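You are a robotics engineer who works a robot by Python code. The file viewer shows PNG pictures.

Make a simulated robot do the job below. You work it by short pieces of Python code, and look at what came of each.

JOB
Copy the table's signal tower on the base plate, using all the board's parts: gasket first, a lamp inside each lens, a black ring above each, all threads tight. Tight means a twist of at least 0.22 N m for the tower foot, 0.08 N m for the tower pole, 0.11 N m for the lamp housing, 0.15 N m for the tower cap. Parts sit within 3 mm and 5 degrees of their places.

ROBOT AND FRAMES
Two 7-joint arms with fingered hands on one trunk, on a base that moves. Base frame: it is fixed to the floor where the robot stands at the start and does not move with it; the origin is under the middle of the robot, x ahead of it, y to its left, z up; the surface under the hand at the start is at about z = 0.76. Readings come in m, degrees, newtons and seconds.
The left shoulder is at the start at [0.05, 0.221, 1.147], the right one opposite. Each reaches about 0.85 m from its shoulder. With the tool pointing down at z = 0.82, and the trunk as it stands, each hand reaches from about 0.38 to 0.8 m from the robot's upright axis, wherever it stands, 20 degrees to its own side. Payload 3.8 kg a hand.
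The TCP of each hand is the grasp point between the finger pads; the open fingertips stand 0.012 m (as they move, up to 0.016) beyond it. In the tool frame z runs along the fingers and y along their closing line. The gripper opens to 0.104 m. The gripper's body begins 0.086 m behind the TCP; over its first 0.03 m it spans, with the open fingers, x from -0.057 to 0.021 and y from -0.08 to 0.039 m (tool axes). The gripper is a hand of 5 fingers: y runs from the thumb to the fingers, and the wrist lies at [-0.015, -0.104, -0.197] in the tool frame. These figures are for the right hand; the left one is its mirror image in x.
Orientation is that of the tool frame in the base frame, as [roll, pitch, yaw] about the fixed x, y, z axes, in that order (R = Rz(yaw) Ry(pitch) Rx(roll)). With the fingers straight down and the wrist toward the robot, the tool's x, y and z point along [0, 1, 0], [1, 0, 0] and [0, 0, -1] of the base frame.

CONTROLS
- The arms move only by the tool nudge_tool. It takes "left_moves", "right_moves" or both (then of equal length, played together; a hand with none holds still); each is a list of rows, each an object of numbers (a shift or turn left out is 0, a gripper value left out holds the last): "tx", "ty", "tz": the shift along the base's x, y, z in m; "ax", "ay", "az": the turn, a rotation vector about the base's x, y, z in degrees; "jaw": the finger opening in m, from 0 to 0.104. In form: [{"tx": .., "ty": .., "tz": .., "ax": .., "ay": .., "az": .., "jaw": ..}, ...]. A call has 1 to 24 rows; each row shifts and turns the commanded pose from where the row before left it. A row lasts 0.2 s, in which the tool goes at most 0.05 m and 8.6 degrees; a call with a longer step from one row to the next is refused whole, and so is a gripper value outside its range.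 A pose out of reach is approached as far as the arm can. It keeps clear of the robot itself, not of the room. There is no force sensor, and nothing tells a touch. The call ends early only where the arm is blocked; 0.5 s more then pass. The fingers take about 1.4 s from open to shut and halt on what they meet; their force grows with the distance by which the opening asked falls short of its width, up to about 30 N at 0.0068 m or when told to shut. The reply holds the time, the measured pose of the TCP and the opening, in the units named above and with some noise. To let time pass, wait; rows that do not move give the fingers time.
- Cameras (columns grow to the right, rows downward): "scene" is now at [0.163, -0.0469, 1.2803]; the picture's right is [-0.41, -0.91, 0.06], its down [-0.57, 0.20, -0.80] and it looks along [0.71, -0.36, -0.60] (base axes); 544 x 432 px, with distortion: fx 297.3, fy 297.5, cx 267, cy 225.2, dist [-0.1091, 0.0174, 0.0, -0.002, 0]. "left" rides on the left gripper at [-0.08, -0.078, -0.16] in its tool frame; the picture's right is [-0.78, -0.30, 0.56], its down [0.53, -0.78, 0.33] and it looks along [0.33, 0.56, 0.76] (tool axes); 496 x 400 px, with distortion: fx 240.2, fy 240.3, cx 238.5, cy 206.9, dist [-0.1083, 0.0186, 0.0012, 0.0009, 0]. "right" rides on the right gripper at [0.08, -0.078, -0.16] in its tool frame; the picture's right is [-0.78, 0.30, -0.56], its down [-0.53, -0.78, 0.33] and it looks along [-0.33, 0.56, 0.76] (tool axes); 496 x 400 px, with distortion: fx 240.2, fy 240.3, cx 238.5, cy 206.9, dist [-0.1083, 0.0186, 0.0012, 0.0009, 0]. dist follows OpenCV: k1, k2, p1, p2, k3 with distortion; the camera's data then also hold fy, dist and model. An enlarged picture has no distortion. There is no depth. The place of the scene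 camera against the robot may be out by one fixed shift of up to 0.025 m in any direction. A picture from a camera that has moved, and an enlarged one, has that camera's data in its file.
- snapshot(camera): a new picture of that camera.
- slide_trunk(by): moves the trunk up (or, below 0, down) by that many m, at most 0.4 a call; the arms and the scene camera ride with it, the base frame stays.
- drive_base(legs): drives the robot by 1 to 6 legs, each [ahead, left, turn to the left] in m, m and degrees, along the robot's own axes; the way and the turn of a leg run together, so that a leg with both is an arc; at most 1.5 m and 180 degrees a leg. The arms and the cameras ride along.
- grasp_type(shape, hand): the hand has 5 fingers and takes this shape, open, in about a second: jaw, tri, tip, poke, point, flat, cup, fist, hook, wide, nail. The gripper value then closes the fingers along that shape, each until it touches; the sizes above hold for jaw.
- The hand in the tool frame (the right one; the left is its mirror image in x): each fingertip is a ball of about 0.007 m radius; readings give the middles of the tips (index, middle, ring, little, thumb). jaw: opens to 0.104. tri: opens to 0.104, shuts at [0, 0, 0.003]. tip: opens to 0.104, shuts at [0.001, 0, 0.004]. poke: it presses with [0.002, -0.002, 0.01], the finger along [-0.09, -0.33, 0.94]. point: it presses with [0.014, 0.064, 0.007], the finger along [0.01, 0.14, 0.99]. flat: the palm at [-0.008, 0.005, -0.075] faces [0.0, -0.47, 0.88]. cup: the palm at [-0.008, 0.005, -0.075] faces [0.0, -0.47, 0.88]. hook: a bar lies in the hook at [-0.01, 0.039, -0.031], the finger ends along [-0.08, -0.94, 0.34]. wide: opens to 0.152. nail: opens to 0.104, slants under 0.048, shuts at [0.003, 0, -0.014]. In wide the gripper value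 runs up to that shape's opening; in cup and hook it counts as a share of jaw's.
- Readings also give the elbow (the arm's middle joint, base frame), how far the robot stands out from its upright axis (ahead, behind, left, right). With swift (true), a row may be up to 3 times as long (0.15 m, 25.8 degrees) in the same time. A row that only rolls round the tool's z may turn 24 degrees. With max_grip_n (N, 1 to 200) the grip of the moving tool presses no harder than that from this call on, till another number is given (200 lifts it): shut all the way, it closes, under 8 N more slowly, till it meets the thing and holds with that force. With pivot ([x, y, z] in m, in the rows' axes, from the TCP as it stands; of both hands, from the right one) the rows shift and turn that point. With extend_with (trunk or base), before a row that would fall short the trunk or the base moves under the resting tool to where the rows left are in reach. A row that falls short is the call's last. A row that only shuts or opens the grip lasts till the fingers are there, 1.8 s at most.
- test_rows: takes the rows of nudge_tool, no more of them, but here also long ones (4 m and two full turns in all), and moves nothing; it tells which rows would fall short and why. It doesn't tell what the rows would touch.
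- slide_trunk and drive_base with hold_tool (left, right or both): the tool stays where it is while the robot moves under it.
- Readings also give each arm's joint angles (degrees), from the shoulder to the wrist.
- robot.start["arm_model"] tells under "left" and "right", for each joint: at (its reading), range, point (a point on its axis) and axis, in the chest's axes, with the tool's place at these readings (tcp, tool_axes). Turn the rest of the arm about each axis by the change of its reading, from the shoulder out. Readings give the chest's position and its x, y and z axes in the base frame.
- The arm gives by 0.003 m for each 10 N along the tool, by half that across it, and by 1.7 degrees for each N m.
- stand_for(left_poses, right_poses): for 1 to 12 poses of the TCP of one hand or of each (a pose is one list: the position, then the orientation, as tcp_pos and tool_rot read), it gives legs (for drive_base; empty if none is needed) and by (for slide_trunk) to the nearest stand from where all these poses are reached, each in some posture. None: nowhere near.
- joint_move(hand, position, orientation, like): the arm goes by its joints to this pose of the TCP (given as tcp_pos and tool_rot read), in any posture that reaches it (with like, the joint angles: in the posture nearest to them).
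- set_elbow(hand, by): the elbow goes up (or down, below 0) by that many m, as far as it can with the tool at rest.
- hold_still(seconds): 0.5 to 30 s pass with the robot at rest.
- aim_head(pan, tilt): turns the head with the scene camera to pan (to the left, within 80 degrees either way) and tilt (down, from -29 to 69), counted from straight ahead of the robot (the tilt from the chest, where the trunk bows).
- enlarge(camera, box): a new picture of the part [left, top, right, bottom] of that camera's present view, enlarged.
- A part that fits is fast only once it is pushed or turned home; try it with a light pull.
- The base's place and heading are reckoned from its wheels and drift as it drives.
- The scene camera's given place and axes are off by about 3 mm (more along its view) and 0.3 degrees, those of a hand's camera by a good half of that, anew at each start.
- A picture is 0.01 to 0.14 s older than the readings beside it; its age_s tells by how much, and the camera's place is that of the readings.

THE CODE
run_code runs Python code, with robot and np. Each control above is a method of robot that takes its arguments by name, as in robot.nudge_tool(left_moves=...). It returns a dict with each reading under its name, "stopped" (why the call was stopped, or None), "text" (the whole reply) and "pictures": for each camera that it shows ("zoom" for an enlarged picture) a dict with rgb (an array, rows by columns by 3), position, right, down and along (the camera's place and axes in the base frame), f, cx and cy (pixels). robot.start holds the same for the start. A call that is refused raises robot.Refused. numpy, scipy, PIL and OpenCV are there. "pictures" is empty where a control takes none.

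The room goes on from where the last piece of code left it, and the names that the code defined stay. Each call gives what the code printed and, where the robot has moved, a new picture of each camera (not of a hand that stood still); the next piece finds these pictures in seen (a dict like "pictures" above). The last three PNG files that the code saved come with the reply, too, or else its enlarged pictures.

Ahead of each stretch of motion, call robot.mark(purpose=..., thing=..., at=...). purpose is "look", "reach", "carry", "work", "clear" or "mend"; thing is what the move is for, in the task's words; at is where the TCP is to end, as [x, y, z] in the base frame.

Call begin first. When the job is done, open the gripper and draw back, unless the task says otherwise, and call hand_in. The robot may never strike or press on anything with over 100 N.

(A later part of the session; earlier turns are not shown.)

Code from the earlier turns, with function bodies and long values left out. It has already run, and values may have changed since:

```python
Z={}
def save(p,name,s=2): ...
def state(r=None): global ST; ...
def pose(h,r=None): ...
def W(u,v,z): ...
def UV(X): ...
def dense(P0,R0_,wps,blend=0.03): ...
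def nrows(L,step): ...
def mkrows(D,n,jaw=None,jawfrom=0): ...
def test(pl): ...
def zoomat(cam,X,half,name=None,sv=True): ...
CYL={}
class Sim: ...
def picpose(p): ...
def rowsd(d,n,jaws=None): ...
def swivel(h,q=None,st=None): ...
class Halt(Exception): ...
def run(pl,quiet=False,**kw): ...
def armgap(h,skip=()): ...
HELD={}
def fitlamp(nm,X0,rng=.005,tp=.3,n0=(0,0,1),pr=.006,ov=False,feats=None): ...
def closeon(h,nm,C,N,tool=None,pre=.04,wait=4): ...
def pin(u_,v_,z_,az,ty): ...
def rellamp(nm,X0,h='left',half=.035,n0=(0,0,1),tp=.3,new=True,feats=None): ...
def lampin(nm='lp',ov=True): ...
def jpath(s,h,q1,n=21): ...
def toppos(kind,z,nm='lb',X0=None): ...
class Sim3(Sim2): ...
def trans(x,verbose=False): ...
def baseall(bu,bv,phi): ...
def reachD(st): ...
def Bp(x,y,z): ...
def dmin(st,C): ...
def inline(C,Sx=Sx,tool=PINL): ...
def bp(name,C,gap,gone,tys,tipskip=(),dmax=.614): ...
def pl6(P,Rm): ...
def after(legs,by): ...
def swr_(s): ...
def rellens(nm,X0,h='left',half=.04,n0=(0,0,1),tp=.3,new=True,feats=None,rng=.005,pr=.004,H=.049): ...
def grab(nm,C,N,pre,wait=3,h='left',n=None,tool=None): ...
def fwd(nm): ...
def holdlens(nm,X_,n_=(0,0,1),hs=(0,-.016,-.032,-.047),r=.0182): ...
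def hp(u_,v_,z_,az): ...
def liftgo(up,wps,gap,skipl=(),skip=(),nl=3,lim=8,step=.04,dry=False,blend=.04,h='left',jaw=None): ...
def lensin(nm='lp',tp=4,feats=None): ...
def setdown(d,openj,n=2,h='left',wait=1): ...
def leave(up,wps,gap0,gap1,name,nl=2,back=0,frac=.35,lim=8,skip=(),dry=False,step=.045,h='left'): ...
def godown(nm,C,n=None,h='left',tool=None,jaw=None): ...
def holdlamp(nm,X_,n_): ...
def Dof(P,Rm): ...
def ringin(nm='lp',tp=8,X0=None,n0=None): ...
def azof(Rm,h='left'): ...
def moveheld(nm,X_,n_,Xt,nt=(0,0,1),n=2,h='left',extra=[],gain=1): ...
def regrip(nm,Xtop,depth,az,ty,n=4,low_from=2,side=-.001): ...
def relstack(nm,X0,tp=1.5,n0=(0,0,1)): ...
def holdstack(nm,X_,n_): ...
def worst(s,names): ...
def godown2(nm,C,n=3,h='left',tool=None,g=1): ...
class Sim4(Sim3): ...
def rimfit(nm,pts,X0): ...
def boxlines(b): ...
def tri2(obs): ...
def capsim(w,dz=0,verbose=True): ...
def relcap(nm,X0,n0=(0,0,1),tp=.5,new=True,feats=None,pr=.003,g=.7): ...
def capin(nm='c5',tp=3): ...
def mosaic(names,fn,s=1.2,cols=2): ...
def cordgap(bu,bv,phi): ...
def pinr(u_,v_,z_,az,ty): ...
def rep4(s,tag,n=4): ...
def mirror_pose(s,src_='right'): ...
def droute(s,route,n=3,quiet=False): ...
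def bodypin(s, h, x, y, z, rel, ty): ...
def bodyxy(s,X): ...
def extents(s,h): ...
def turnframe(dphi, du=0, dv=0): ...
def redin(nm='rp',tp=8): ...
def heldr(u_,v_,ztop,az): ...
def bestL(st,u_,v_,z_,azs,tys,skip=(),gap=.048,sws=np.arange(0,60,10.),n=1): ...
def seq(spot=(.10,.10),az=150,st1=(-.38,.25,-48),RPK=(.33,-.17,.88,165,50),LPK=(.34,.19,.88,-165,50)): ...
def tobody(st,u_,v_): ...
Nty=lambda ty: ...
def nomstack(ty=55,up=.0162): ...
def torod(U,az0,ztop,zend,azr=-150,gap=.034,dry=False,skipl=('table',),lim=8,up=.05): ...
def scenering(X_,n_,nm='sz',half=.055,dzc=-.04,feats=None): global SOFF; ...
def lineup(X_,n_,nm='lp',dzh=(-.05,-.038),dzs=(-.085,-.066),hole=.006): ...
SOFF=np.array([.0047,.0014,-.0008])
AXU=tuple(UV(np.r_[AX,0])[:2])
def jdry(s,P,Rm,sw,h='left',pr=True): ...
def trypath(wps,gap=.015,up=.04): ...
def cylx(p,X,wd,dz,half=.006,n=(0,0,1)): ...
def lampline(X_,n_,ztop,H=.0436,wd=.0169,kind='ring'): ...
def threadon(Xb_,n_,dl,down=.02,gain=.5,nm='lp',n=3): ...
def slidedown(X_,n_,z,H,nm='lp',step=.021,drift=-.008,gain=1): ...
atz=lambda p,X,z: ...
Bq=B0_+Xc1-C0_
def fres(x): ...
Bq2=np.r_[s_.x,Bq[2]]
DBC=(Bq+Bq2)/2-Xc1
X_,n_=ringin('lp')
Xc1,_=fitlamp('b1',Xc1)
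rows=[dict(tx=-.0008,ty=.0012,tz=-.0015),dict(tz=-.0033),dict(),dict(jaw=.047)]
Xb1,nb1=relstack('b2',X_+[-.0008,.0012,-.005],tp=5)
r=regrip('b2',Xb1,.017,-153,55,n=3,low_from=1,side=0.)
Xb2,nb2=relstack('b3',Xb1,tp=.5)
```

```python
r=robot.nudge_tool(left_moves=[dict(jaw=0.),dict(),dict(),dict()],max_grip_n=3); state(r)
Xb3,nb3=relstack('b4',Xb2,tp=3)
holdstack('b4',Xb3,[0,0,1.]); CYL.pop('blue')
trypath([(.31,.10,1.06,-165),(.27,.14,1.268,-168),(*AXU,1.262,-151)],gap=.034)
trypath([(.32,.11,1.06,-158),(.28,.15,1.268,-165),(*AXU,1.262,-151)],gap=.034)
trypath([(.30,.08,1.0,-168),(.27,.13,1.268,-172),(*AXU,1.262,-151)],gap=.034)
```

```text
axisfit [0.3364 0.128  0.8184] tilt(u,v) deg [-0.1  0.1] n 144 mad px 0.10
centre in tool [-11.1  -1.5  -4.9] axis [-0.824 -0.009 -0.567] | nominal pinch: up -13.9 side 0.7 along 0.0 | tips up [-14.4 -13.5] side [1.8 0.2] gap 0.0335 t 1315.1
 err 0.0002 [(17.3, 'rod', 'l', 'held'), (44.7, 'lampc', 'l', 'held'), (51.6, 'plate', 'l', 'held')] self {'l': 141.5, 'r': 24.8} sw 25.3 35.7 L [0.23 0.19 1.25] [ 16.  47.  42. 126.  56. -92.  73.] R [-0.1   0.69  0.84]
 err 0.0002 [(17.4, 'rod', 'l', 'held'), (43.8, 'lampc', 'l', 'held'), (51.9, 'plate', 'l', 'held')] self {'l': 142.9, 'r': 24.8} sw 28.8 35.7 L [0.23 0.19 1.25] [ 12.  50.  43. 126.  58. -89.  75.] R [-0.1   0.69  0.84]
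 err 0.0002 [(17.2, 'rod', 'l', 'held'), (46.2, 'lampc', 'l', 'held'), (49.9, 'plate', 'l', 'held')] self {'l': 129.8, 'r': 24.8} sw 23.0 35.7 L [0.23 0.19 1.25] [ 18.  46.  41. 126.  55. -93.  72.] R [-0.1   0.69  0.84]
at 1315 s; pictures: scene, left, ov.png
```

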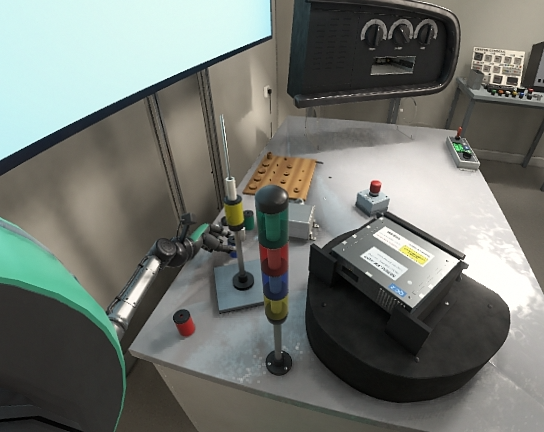

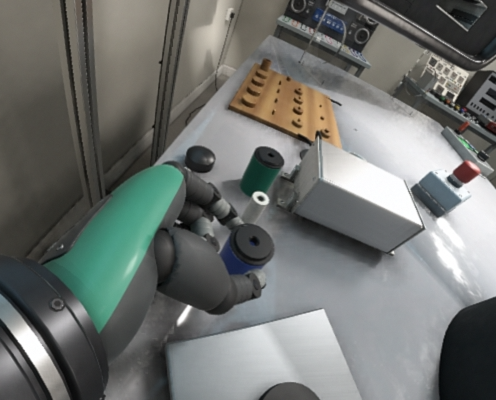

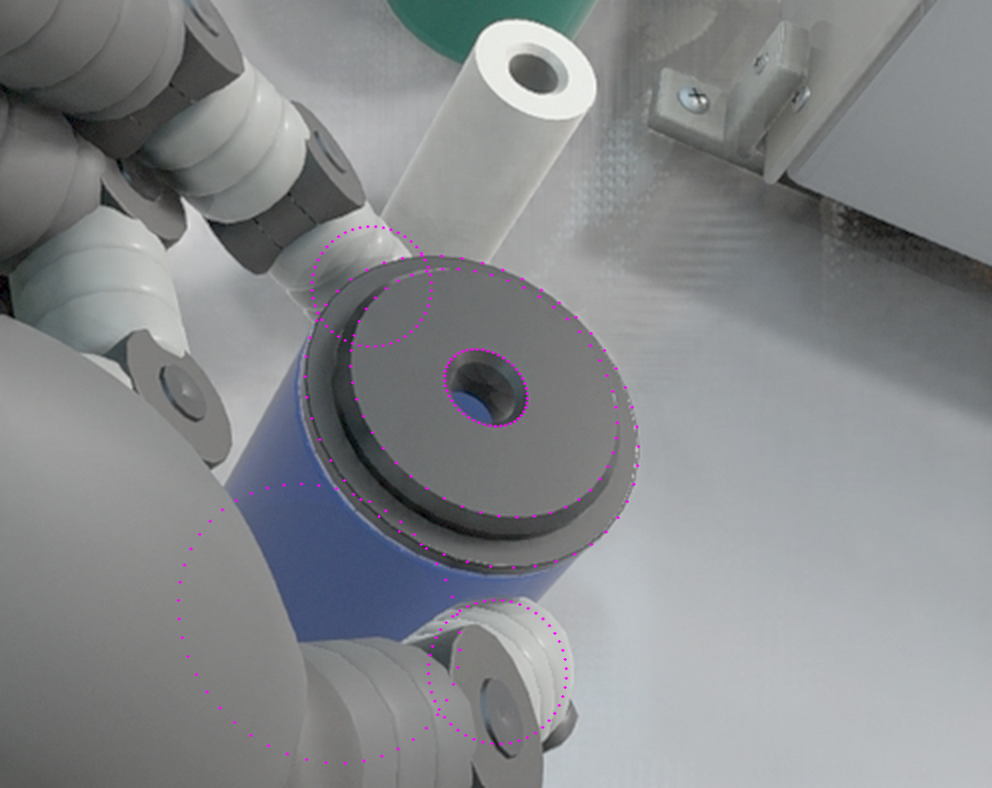

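```python
def liftgo2(up,wps,gap,tail=(),skipl=('table',),nl=2,lim=8,step=.045,blend=.03,h='left',maxsw=36):
    P0,R0=pose(h); s=Sim(held=HELD,gap=gap,shape='tip',skip=tuple(skipl)); top=(P0+np.array([0,0,up]),R0); s.arms('lift',**{h:[top]}); s.skip=(); w0=s.worst; s.worst={}; s.arms('go',blend=blend,**{h:wps})
    f=lambda w:sorted((v[0],k[0],v[1]) for k,v in w.items() if k[0]!='self' and k[1]==h[0]); L0,L=f(w0),f(s.worst)
    d=dense(*top,wps,blend); rows=rowsd(top[0]-P0,nl)+mkrows(d,nrows(d[2][-1],step),None)+list(tail); t=test({h+'_moves':rows}); sw=swivel(h,s.q[h],s.st)[0]
    print('rows',len(rows),'lift',L0[:2],'go',L[:3],'err %.4f'%s.err,'sw',sw,'' if t.startswith('every') else t[:300])
    if L[0][0]<lim or not t.startswith('every') or sw>maxsw or len(rows)>24: raise Halt('not run')
    r=run({h+'_moves':rows},quiet=True); print('  ',UV(r[h+'_tcp_pos']),'gap',r[h+'_finger_gap'],swivel(h),armgap(h),r['time']); return r
robot.mark(purpose='carry',thing='blue lens with its black ring',at=[float(x) for x in W(*AXU,1.064)])
r=liftgo2(.04,[hp(.31,.10,1.06,-165),hp(.27,.14,1.268,-168),hp(*AXU,1.262,-151)],.034,tail=[dict()]+rowsd(np.array([0,0,-.047]),3))
X_,n_=ringin('lp'); print(UV(X_)); dl,A2_,e2_=lineup(X_,n_)
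```

```text
rows 19 lift [(25.7, 'plate', 'held'), (28.8, 'lampc', 'tip')] go [(17.3, 'rod', 'held'), (45.7, 'lampc', 'held'), (53.4, 'stack', 'cam')] err 0.0002 sw 25.4 
   [0.2328 0.1843 1.1972] gap 0.0335 (23.4, 0.264) [(115.2, 'screen', 'fore'), (173.8, 'rod', 'wr')] 1319.4
axisfit [0.2363 0.1889 1.213 ] tilt(u,v) deg [-0.3  0.8] n 140 mad px 0.14
centre in tool [-11.2  -1.2  -4.5] axis [-0.827 -0.012 -0.563] | nominal pinch: up -13.8 side 0.4 along -0.3 | tips up [-14.3 -13.3] side [ 1.5 -0.1] gap 0.0335 t 1319.4
[0.2363 0.1889 1.213 ]
axisfit [0.2349 0.1859 1.2131] tilt(u,v) deg [-0.6  0.8] n 126 mad px 0.13
   rod off 0.5 width 6.0 score 34
   rod off -1.5 width 6.2 score 11
scene -0.4 hand 1.5  angle 46 move xy mm [-2.5  0.6] uv [-2.5  0.7] scene-hand [0.4 3.3 0.2]
at 1319 s; pictures: scene, left, ov.png, ovs.png
```

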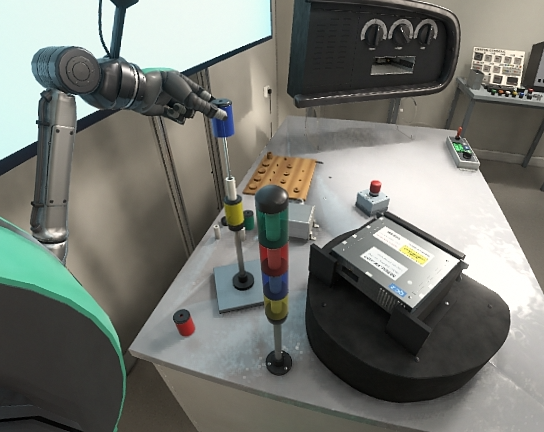

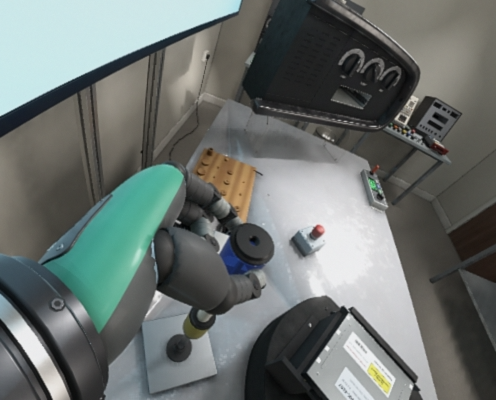

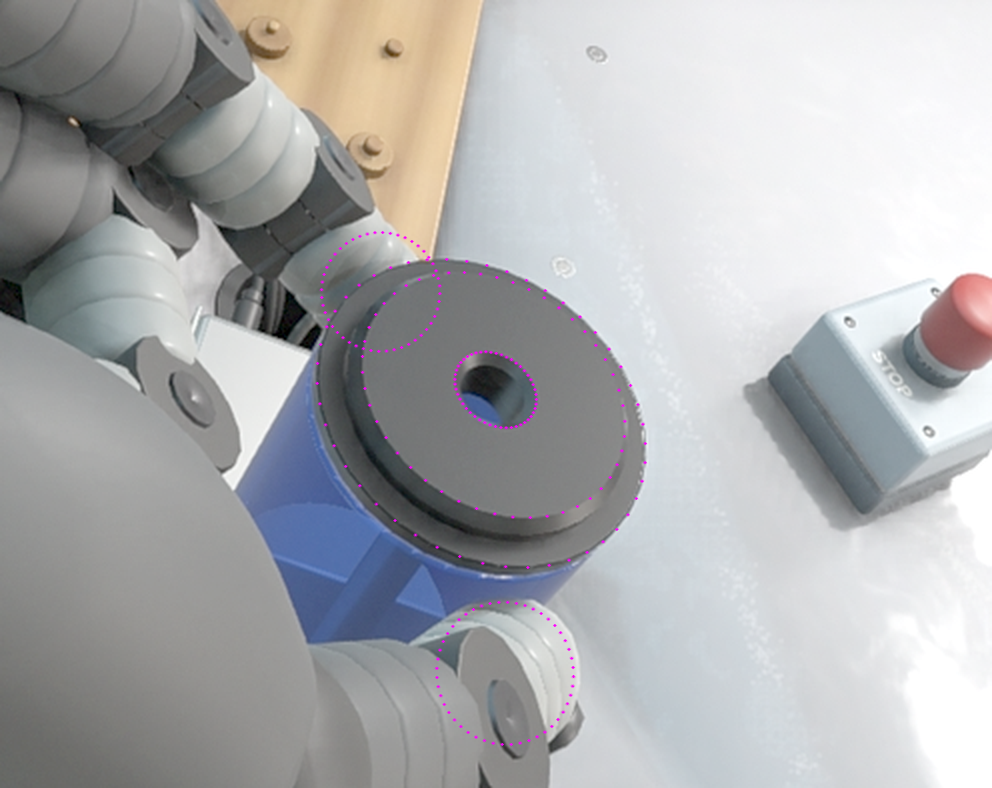

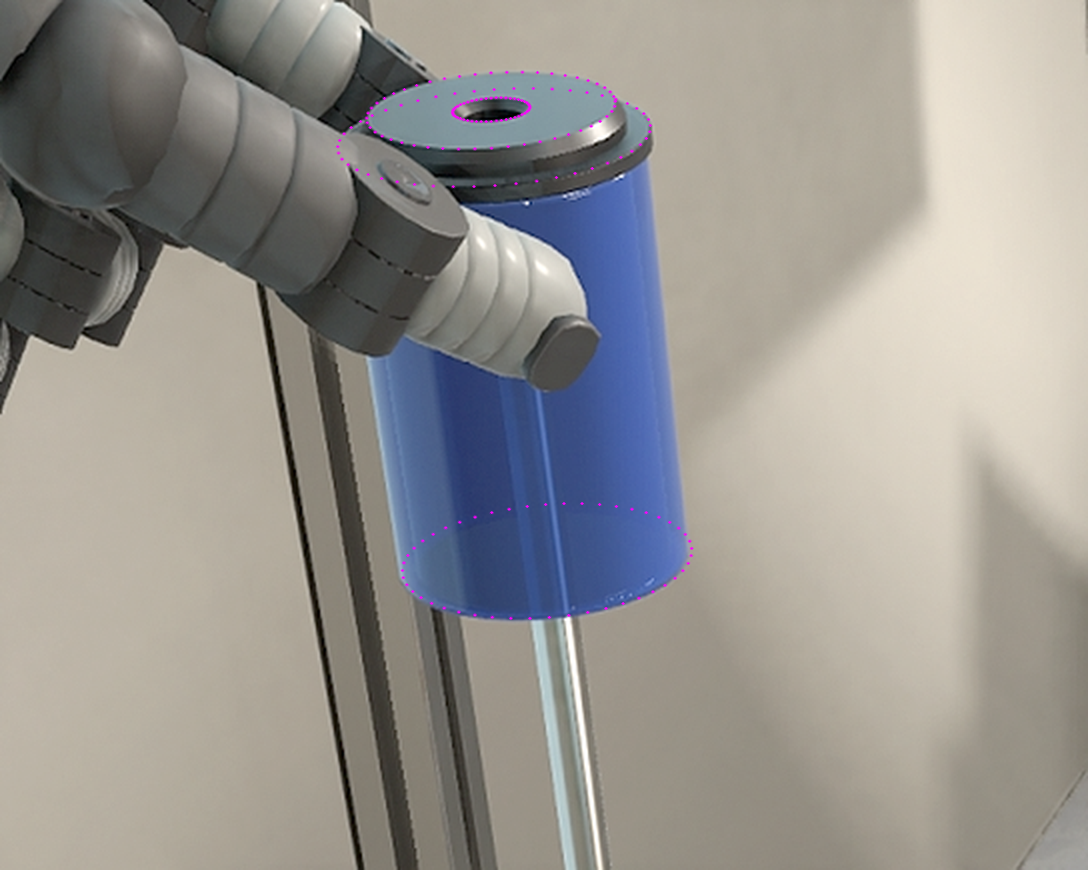

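```python
r=moveheld('lp',X_-n_*.006,n_,X_-n_*.006+dl+[0,0,-.009],n=2)
X_,n_=ringin('lp'); print(UV(X_)); dl,A2_,e2_=lineup(X_,n_)
```

```text
1320.3 gap 0.0335 None
axisfit [0.2344 0.1896 1.2058] tilt(u,v) deg [0.1 0.1] n 142 mad px 0.13
centre in tool [-11.2  -1.2  -4.5] axis [-0.826 -0.012 -0.563] | nominal pinch: up -13.7 side 0.3 along -0.3 | tips up [-14.2 -13.2] side [ 1.5 -0.2] gap 0.0335 t 1320.3
[0.2344 0.1896 1.2058]
axisfit [0.235  0.1857 1.2044] tilt(u,v) deg [-0.3  0.2] n 124 mad px 0.14
   rod off 0.3 width 5.9 score 34
   rod off 0.5 width 6.1 score 4
scene -0.3 hand -0.5  angle 45 move xy mm [0.4 0.3] uv [ 0.1 -0.4] scene-hand [ 2.5  3.  -1.4]
at 1320 s; pictures: scene, left, ov.png, ovs.png
```

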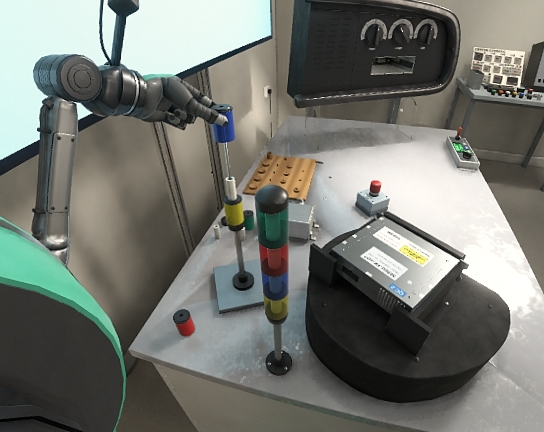

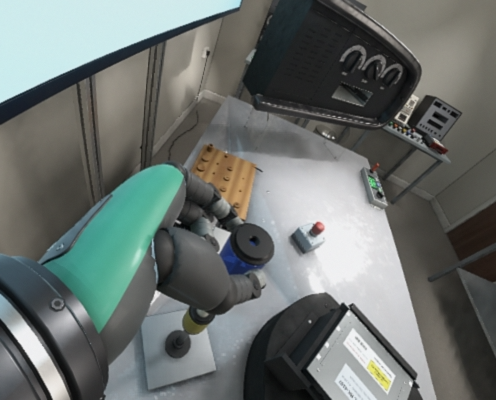

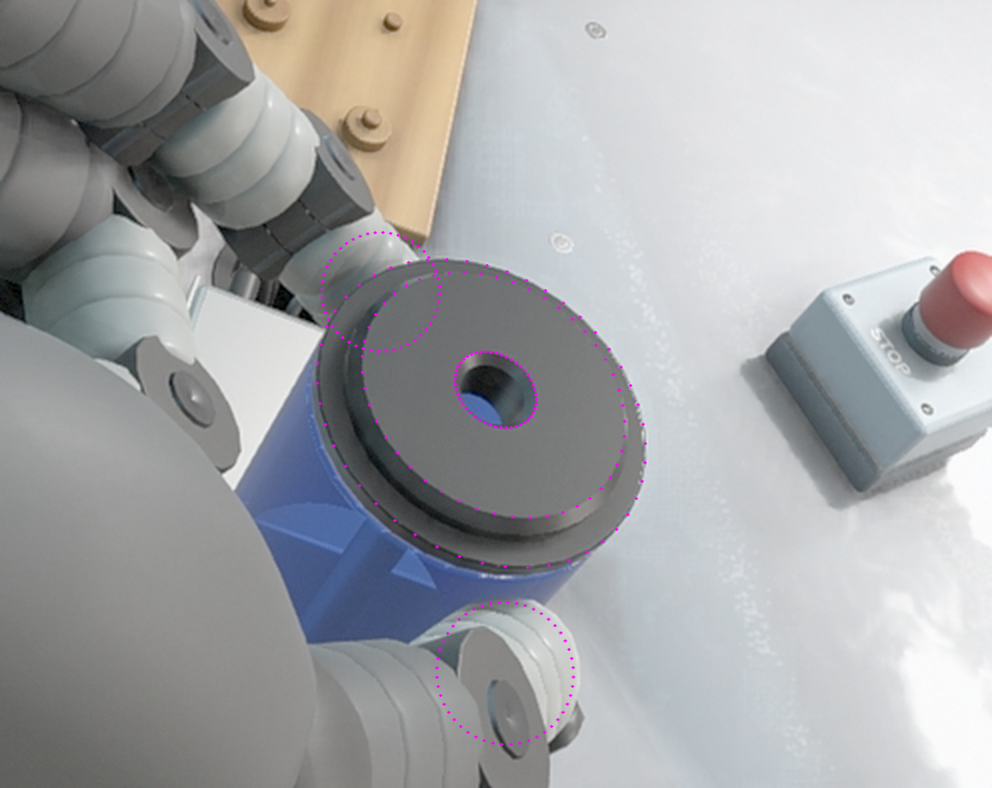

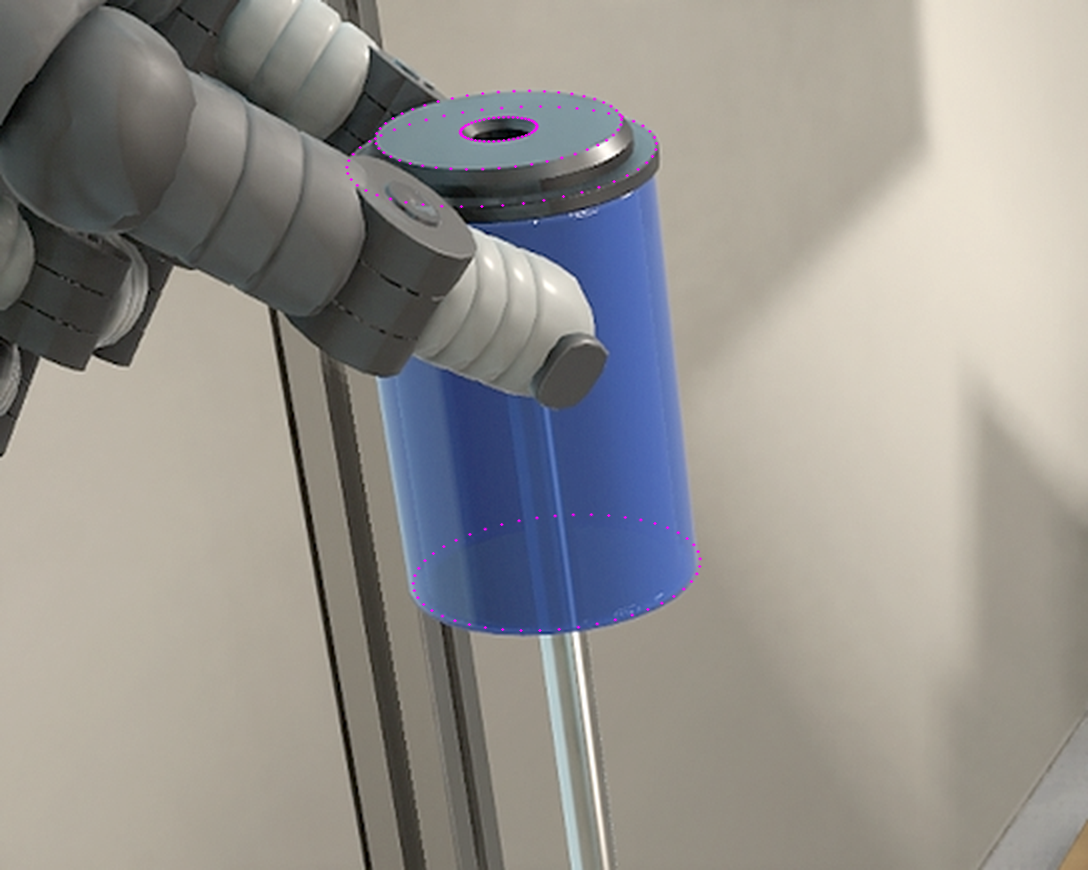

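```python
def threadslide(X_,dl,z,extra=np.zeros(3),nm='lp',slow=.024,drift=-.008):
    P_,R_=picpose(nm); y=R_[:,1]*[1,1,0]; rows=rowsd(np.array([0,0,-slow]),4); rows[0]['tx']=float(dl[0]); rows[0]['ty']=float(dl[1])
    dz=X_[2]-slow-z
    if dz>0: rows+=rowsd(y*drift*dz+extra+[0,0,-dz],int(np.ceil(dz/.021)))
    r=robot.nudge_tool(left_moves=rows); state(r); print(r['time'],'gap',r['left_finger_gap'],r['stopped'],swivel('left')); return r
r=threadslide(X_,dl*.8,1.091,extra=fwd('lp')*.0004)
X_,n_=ringin('lp'); print(UV(X_)); Xs,ns=scenering(X_,n_,dzc=-.035,half=.05); save(Z['sz'],'sz.png')
```

```text
1322.5 gap 0.0316 None (21.8, 0.265)
axisfit [0.2321 0.1904 1.0912] tilt(u,v) deg [ 0.1 -0.1] n 129 mad px 0.13
centre in tool [-11.2  -0.6  -4.3] axis [-0.825 -0.011 -0.565] | nominal pinch: up -13.6 side 0.1 along -0.9 | tips up [-14.1 -12.3] side [1.3 1. ] gap 0.0316 t 1322.5
[0.2321 0.1904 1.0912]
axisfit [0.2325 0.1866 1.0905] tilt(u,v) deg [-0.2  0.2] n 130 mad px 0.20
at 1323 s; pictures: scene, left, ov.png, sz.png
```

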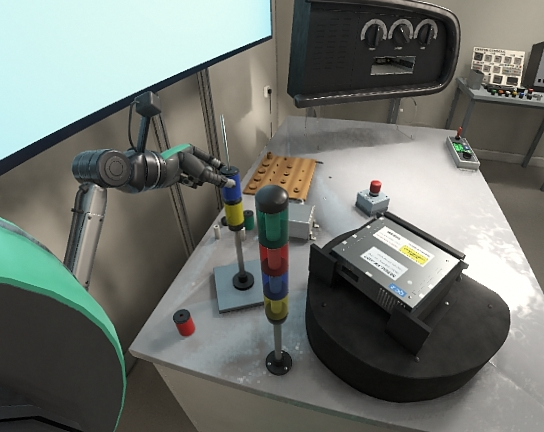

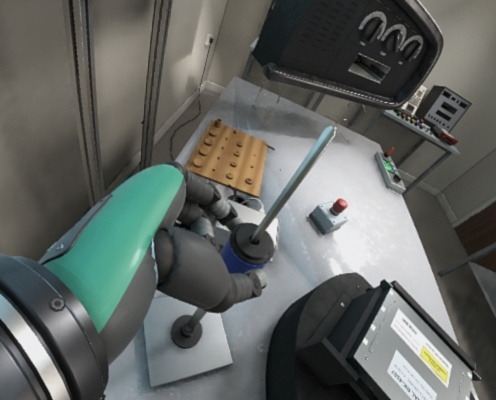

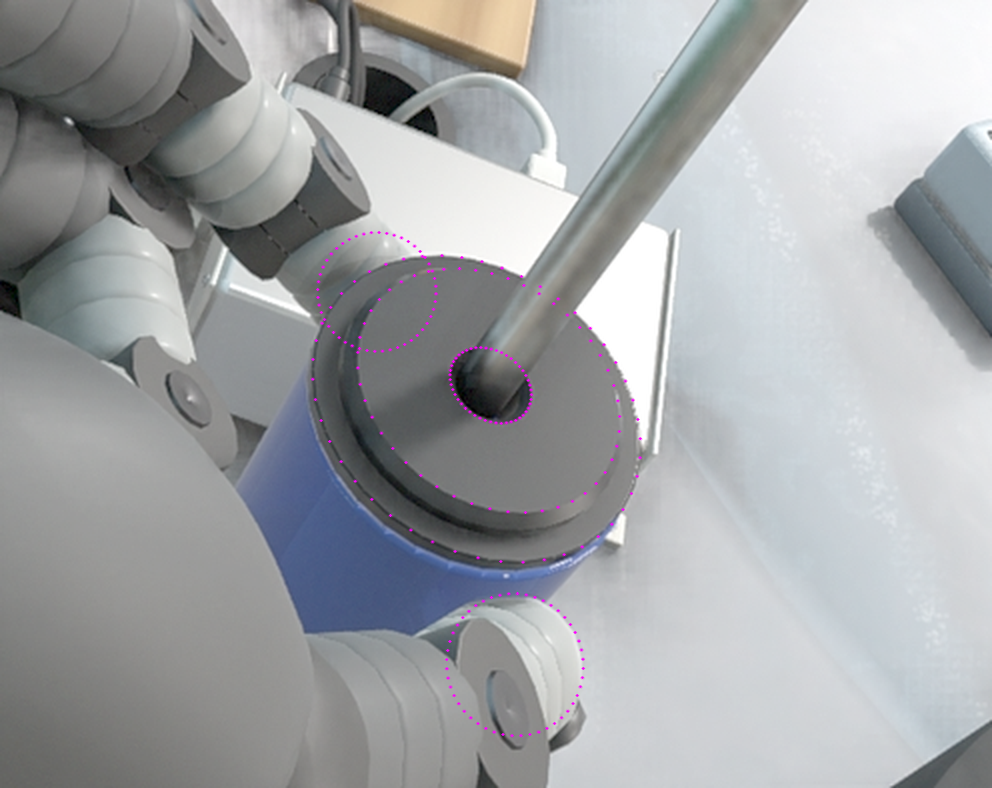

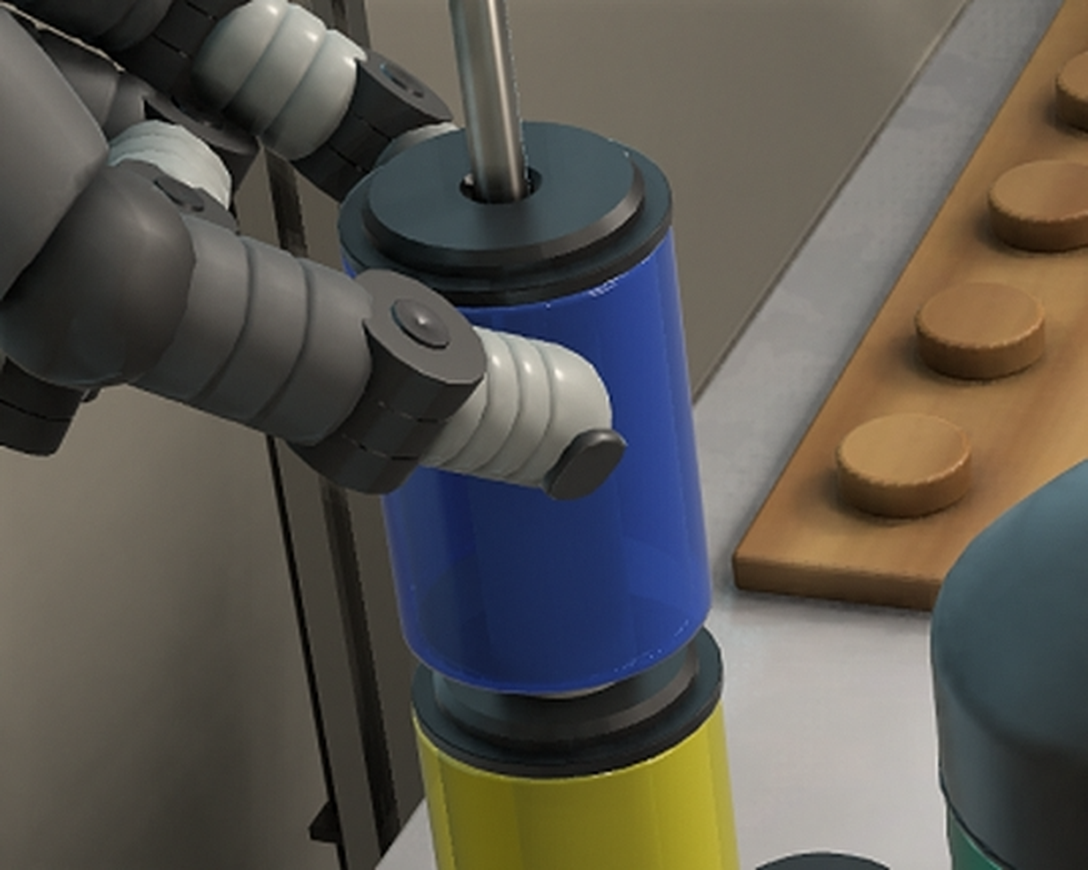

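```python
P_,R_=picpose('lp'); d=R_[:,1]*.0008
rows=rowsd(np.array([0,0,-.0102]),2); rows[0]['tx']=float(d[0]); rows[0]['ty']=float(d[1])
r=robot.nudge_tool(left_moves=rows); state(r)
X_,n_=ringin('lp'); print(UV(X_)); Xs,ns=scenering(X_,n_,dzc=-.035,half=.05); save(Z['sz'],'sz.png')
```

```text
axisfit [0.2334 0.189  1.0811] tilt(u,v) deg [0.5 0.5] n 121 mad px 0.18
centre in tool [-11.4  -1.   -4.9] axis [-0.831 -0.008 -0.557] | nominal pinch: up -14.1 side 0.7 along -0.5 | tips up [-14.5 -12.8] side [1.9 1.6] gap 0.0316 t 1323.3
[0.2334 0.189  1.0811]
axisfit [0.2329 0.187  1.0807] tilt(u,v) deg [-0.1  0.5] n 121 mad px 0.20
at 1323 s; pictures: scene, left, ov.png, sz.png
```

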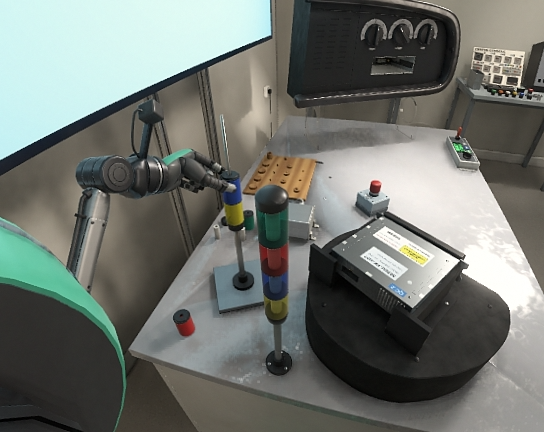

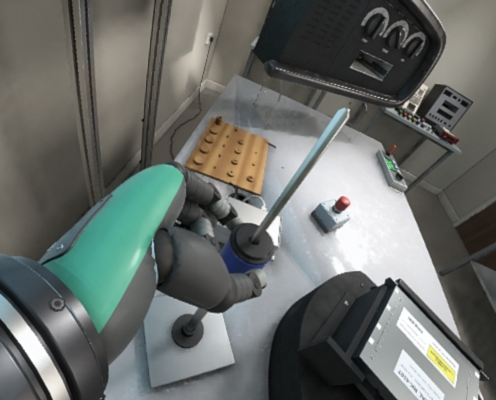

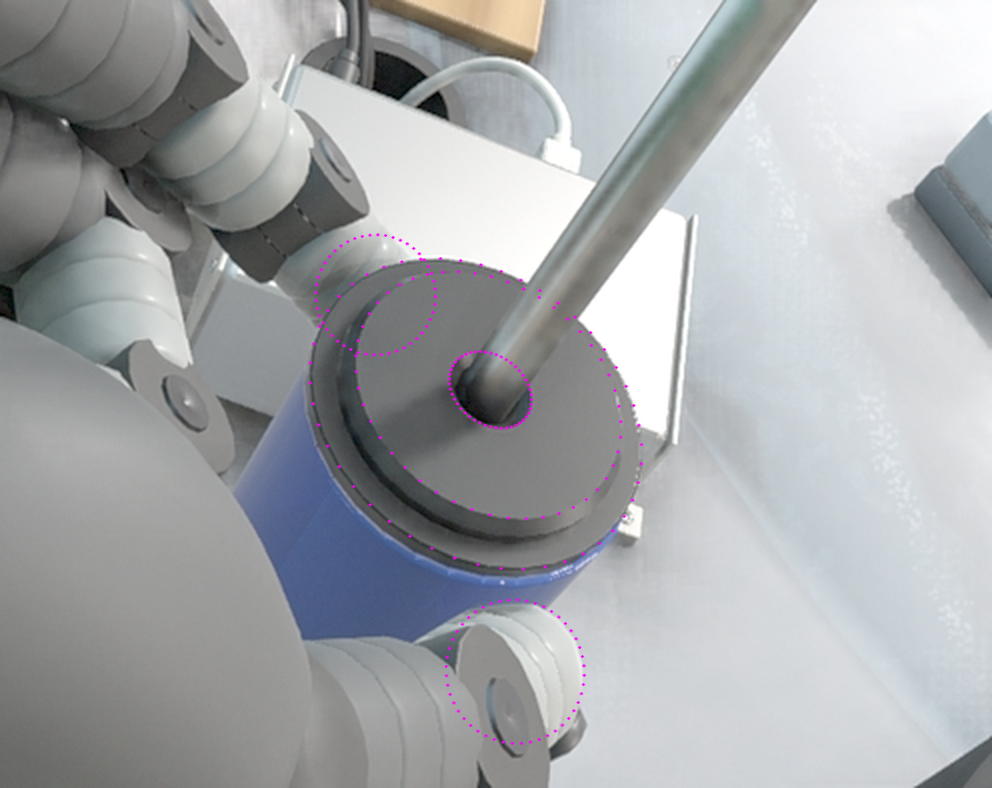

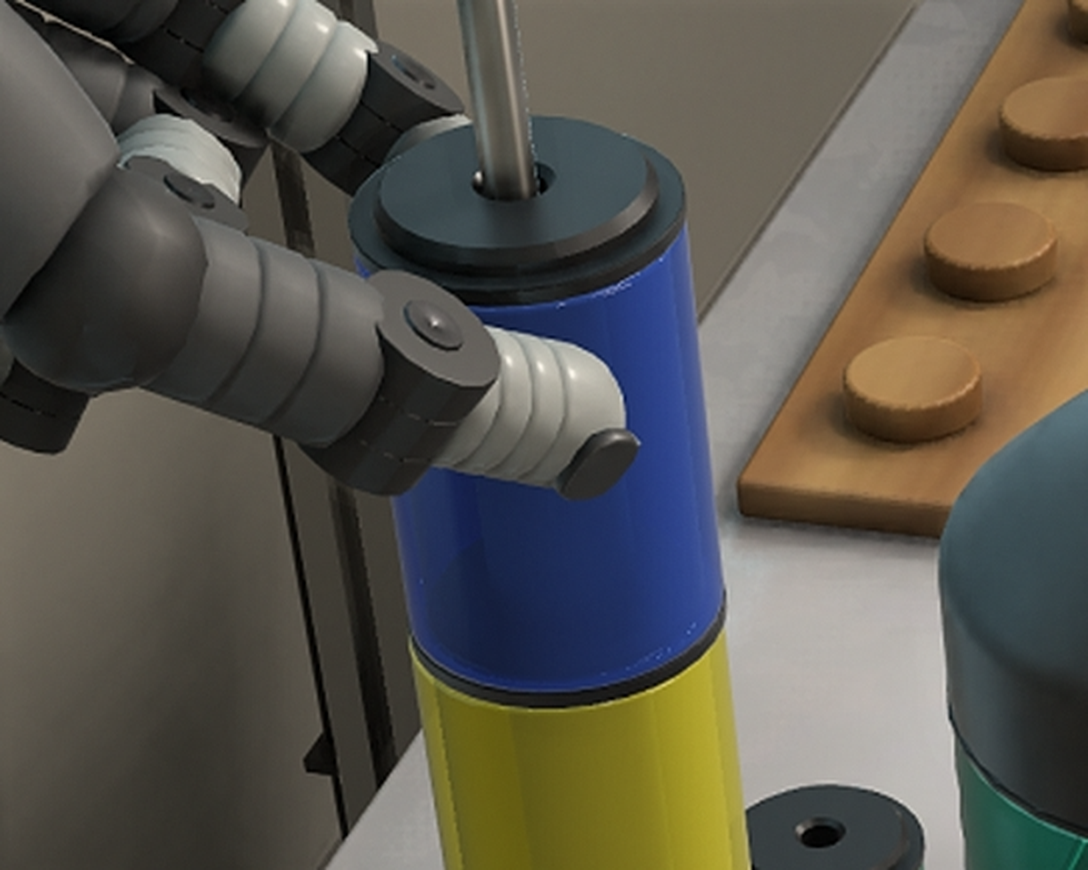

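```python
robot.mark(purpose='clear',thing='blue lens',at=[float(x) for x in W(.19,.145,1.065)])
r=robot.nudge_tool(left_moves=[dict(jaw=.047)]); state(r); HELD.clear()
CYL['stack']=(AXU[0],AXU[1],.0185,.95,1.0815); CYL.pop('tl'); TOW=('rod','stack','housing','pole')
CYL['lampc']=(.398,.128,.0087,.76,.807); CYL['lampb']=(.388,.0515,.0087,.76,.807); CYL['green']=(.4603,.1255,.0185,.76,.817)
for k in ('cap','capd','capt'): c=list(CYL[k]); c[0]-=.002; c[1]+=.0015; CYL[k]=tuple(c)
st=Sim().st; print(st)
for nm_ in ('lampb','lampc'):
    for az in (-190,-180,-170,-160,-150):
        print(nm_,bestL(st,*CYL[nm_][:2],.794,[az],[55],skip=(nm_,),gap=.028,sws=np.array([20.])))
```

```text
[0.08000000000000002, np.float64(-0.336734784034519), np.float64(0.4196132759674597), np.float64(21.89540454394438)]
lampb [(103.3, -190, 55, 20.0, (60.2, 'pole', 'wr'), (18.3, 'table', 'little'), 44, 112, [11.0, 21.0, 25.0, 66.0, -14.0, -23.0, 101.0])]
lampb [(103.5, -180, 55, 20.0, (71.5, 'red', 'fore'), (18.5, 'table', 'little'), 46, 122, [12.0, 23.0, 29.0, 63.0, 22.0, -19.0, 60.0])]
lampb [(104.1, -170, 55, 20.0, (84.6, 'red', 'fore'), (19.1, 'table', 'little'), 49, 137, [14.0, 26.0, 31.0, 56.0, 58.0, -23.0, 20.0])]
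lampb [(104.6, -160, 55, 20.0, (90.3, 'table', 'wr'), (19.6, 'table', 'little'), 54, 159, [19.0, 31.0, 31.0, 45.0, 78.0, -32.0, -5.0])]
lampb [(105.1, -150, 55, 20.0, (98.2, 'table', 'wr'), (20.1, 'table', 'little'), 62, 195, [32.0, 39.0, 26.0, 22.0, 92.0, -43.0, -28.0])]
lampc [(23.8, -190, 55, 20.0, (-9.0, 'pole', 'wr'), (-12.2, 'pole', 'wrist'), 42, 97, [13.0, 19.0, 14.0, 68.0, -29.0, -30.0, 119.0])]
lampc [(70.6, -180, 55, 20.0, (19.8, 'pole', 'wr'), (5.8, 'lampb', 'middle'), 43, 104, [12.0, 20.0, 19.0, 67.0, -5.0, -21.0, 90.0])]
lampc [(82.5, -170, 55, 20.0, (50.1, 'pole', 'wr'), (-2.5, 'lampb', 'ring'), 45, 115, [14.0, 22.0, 23.0, 63.0, 34.0, -20.0, 48.0])]
lampc [(74.2, -160, 55, 20.0, (78.4, 'red', 'fore'), (-10.8, 'lampb', 'ring'), 48, 131, [17.0, 25.0, 25.0, 56.0, 64.0, -26.0, 13.0])]
lampc [(69.6, -150, 55, 20.0, (88.8, 'table', 'wr'), (-15.4, 'lampb', 'little'), 52, 153, [23.0, 29.0, 24.0, 44.0, 80.0, -36.0, -9.0])]
at 1325 s; pictures: scene, left
```

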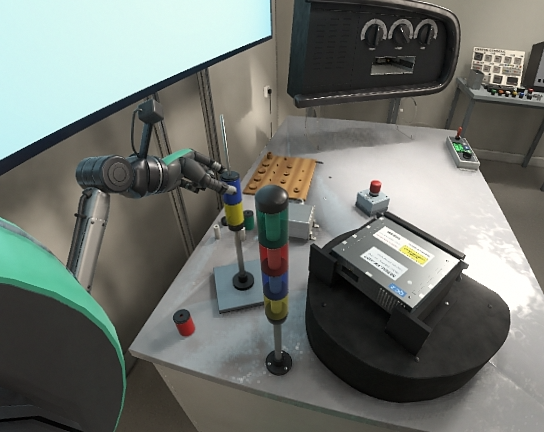

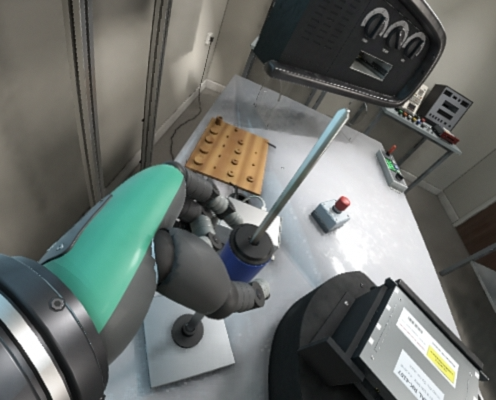

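```python
Xa=W(*CYL['lampb'][:2],.8058)
robot.mark(purpose='reach',thing='lamp',at=[float(x) for x in Xa-[0,0,.011]])
r=leave(0.0,[pin(.24,.075,.98,-163,54),pin(.36,.052,.865,-174,52),pin(*CYL['lampb'][:2],.832,-175,52)],.047,.030,TOW,nl=2,back=.045,frac=.3)
Xa1,na=rellamp('a1',Xa,tp=.05)
```

```text
rows 11 lift [(77.6, 'screen', 'wrist'), (147.0, 'model', 'cam')] go [(24.8, 'lampb', 'tip'), (30.4, 'stack', 'tip'), (46.9, 'rod', 'tip')] err 0.0000 q [ 15.  20.  38.  69.  30. -32.  39.] jm 43.0 sw 9.7 
   [0.3866 0.0482 0.8342] q [14.8, 20.4, 37.2, 68.3, 31.4, -31.9, 39.3] gap 0.0307 (10.7, 0.149) [(97.5, 'housing', 'wr'), (97.5, 'stack', 'wr')] 1327.5
axisfit [0.3892 0.0519 0.8055] tilt(u,v) deg [-0. -0.] n 115 mad px 0.14
top in tool [21.5 -2.3 19.3] axis [-0.791 -0.006 -0.612] | nominal pinch: up 26.7 side 0.7 along 0.8 | tips up [26.6 28. ] side [1.2 0.7] gap 0.0307 t 1327.5
at 1327 s; pictures: scene, left, ov.png
```

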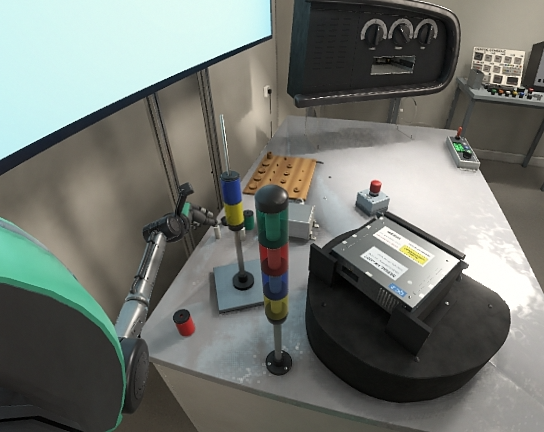

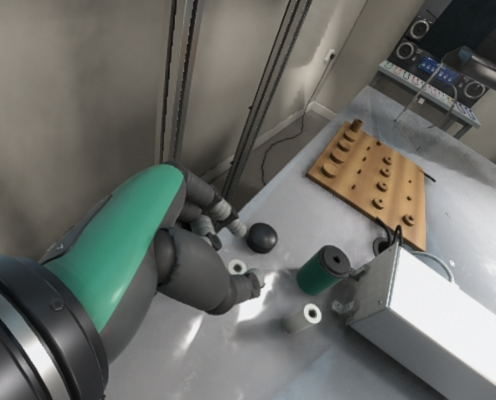

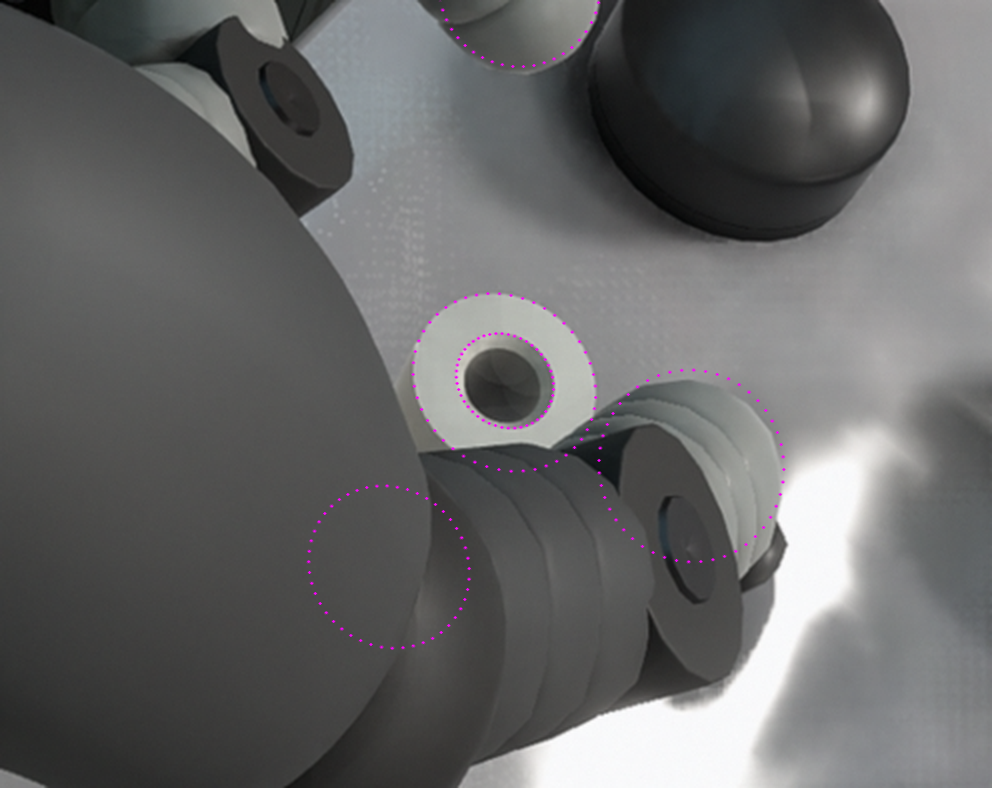

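```python
PL2=np.array([0,-.0011,.0035])
def picklamp(Xa1,n=4):
    godown2('a1',Xa1-[0,0,.0105]+fwd('a1')*.0005,n=n,tool=PL2)
    Xa2,na=rellamp('a2',Xa1); P_,R_=picpose('a2'); C=Xa2-[0,0,.012]+fwd('a2')*.0007; d=C-(P_+R_@PL2)
    if np.linalg.norm(d)>.005 or na[2]<.999: raise Halt('look')
    closeon('left','a2',C,3,tool=PL2,pre=.023,wait=3)
    return rellamp('a3',Xa2,tp=3)
Xa3,na3=picklamp(Xa1)
holdlamp('a3',Xa3,[0,0,1.]); CYL.pop('lampb')
trypath([(.33,.07,1.06,-170),(.27,.14,1.258,-165),(*AXU,1.25,-151)])
trypath([(.30,.08,1.06,-165),(.25,.14,1.258,-158),(*AXU,1.25,-151)])
```

```text
shift [ -1.4  -0.3 -37.2]
1328.7 None [(81.2, 'red', 'fore'), (96.3, 'table', 'wr')]
axisfit [0.388  0.0518 0.8058] tilt(u,v) deg [ 0.1 -0. ] n 131 mad px 0.11
top in tool [-8.7 -1.6 -2.8] axis [-0.791 -0.005 -0.611] | nominal pinch: up -10.8 side -0.3 along 0.1 | tips up [-10.8  -9.5] side [ 0.2 -0.3] gap 0.0307 t 1328.7
shift [-0.1 -1.1 -1.2]
1330.6 0.009 [[-0.0011, 0.0121, 0.0046], [0.0005, -0.0154, 0.0025], [0.0086, -0.0043, -0.0528]] None
axisfit [0.389  0.0533 0.8065] tilt(u,v) deg [0.1 0.5] n 130 mad px 0.12
top in tool [-8.2 -3.  -4.1] axis [-0.796 -0.009 -0.605] | nominal pinch: up -11.2 side 1.1 along 1.5 | tips up [-11.1 -10.8] side [2.6 0. ] gap 0.009 t 1330.6
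 err 0.0000 [(14.0, 'rod', 'l', 'held'), (57.2, 'lampc', 'l', 'held'), (58.4, 'table', 'l', 'held')] self {'l': 108.0, 'r': 24.7} sw 10.3 35.6 L [0.23 0.19 1.24] [  29.   37.   38.  125.   46. -104.   63.] R [-0.1   0.69  0.84]
 err 0.0000 [(14.0, 'rod', 'l', 'held'), (53.6, 'screen', 'l', 'wrist'), (56.8, 'lampc', 'l', 'held')] self {'l': 108.5, 'r': 24.7} sw 18.4 35.6 L [0.23 0.19 1.24] [ 23.  43.  38. 125.  51. -99.  67.] R [-0.1   0.69  0.84]
at 1331 s; pictures: scene, left, ov.png
```

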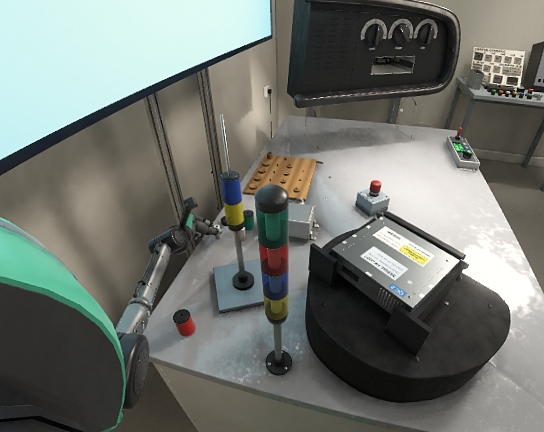

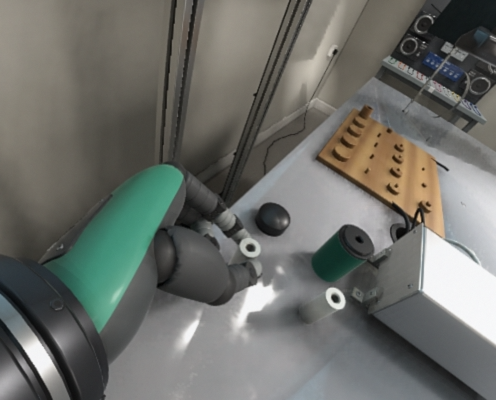

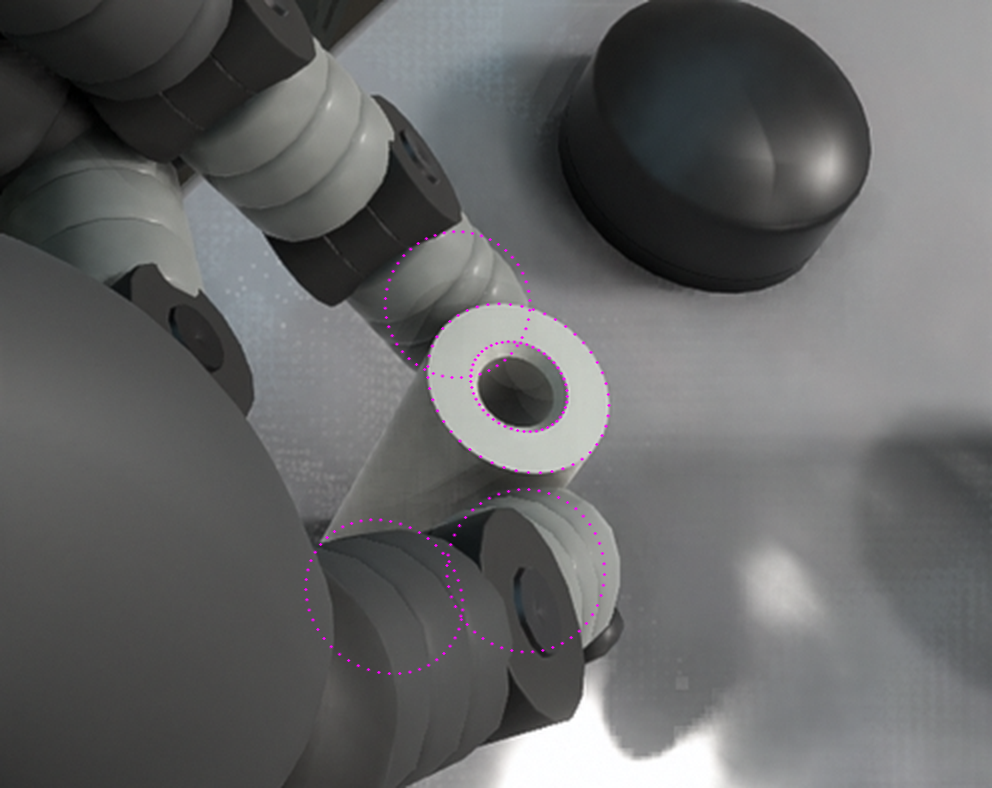

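```python
robot.mark(purpose='carry',thing='lamp',at=[float(x) for x in W(*AXU,1.113)])
r=liftgo2(.04,[hp(.30,.08,1.06,-165),hp(.25,.14,1.258,-158),hp(AXU[0],AXU[1]-.001,1.246,-151)],.015)
X_,n_=lampin('lp'); print(UV(X_)); Xb_,dl=lampline(X_,n_,1.081); print(dl*1e3,Xb_[2])
```

```text
rows 15 lift [(45.9, 'cap', 'tip'), (48.4, 'lampc', 'tip')] go [(10.0, 'rod', 'held'), (53.5, 'screen', 'wrist'), (59.4, 'lampc', 'held')] err 0.0000 sw 18.2 
   [0.2297 0.1851 1.2347] gap 0.0104 (17.4, 0.26) [(117.3, 'screen', 'fore'), (191.2, 'model', 'shoulder')] 1334.2
axisfit [0.2287 0.1872 1.244 ] tilt(u,v) deg [-0.6  0.8] n 128 mad px 0.14
top in tool [-8.3 -3.3 -4.2] axis [-0.796 -0.019 -0.605] | nominal pinch: up -11.4 side 1.1 along 1.8 | tips up [-11.5 -10.9] side [2.1 0. ] gap 0.0104 t 1334.2
[0.2287 0.1872 1.244 ]
   cyl off -3.2 width 6.0 score 39
   cyl off 0.2 width 17.1 score 78
   cyl off 0.2 width 17.1 score 77
circle [0.2283 0.1912 1.081 ] dia 28.87 n 27 mad 0.07
scene lateral 3.4 (tilt 0.6 vs hand 0.5) | hand lateral 3.8 along -2.8 top [0.2283 0.1912 1.081 ]
[-3.1109 -3.1671  0.    ] 1.2003601180663699
at 1334 s; pictures: scene, left, sz.png, ov.png
```

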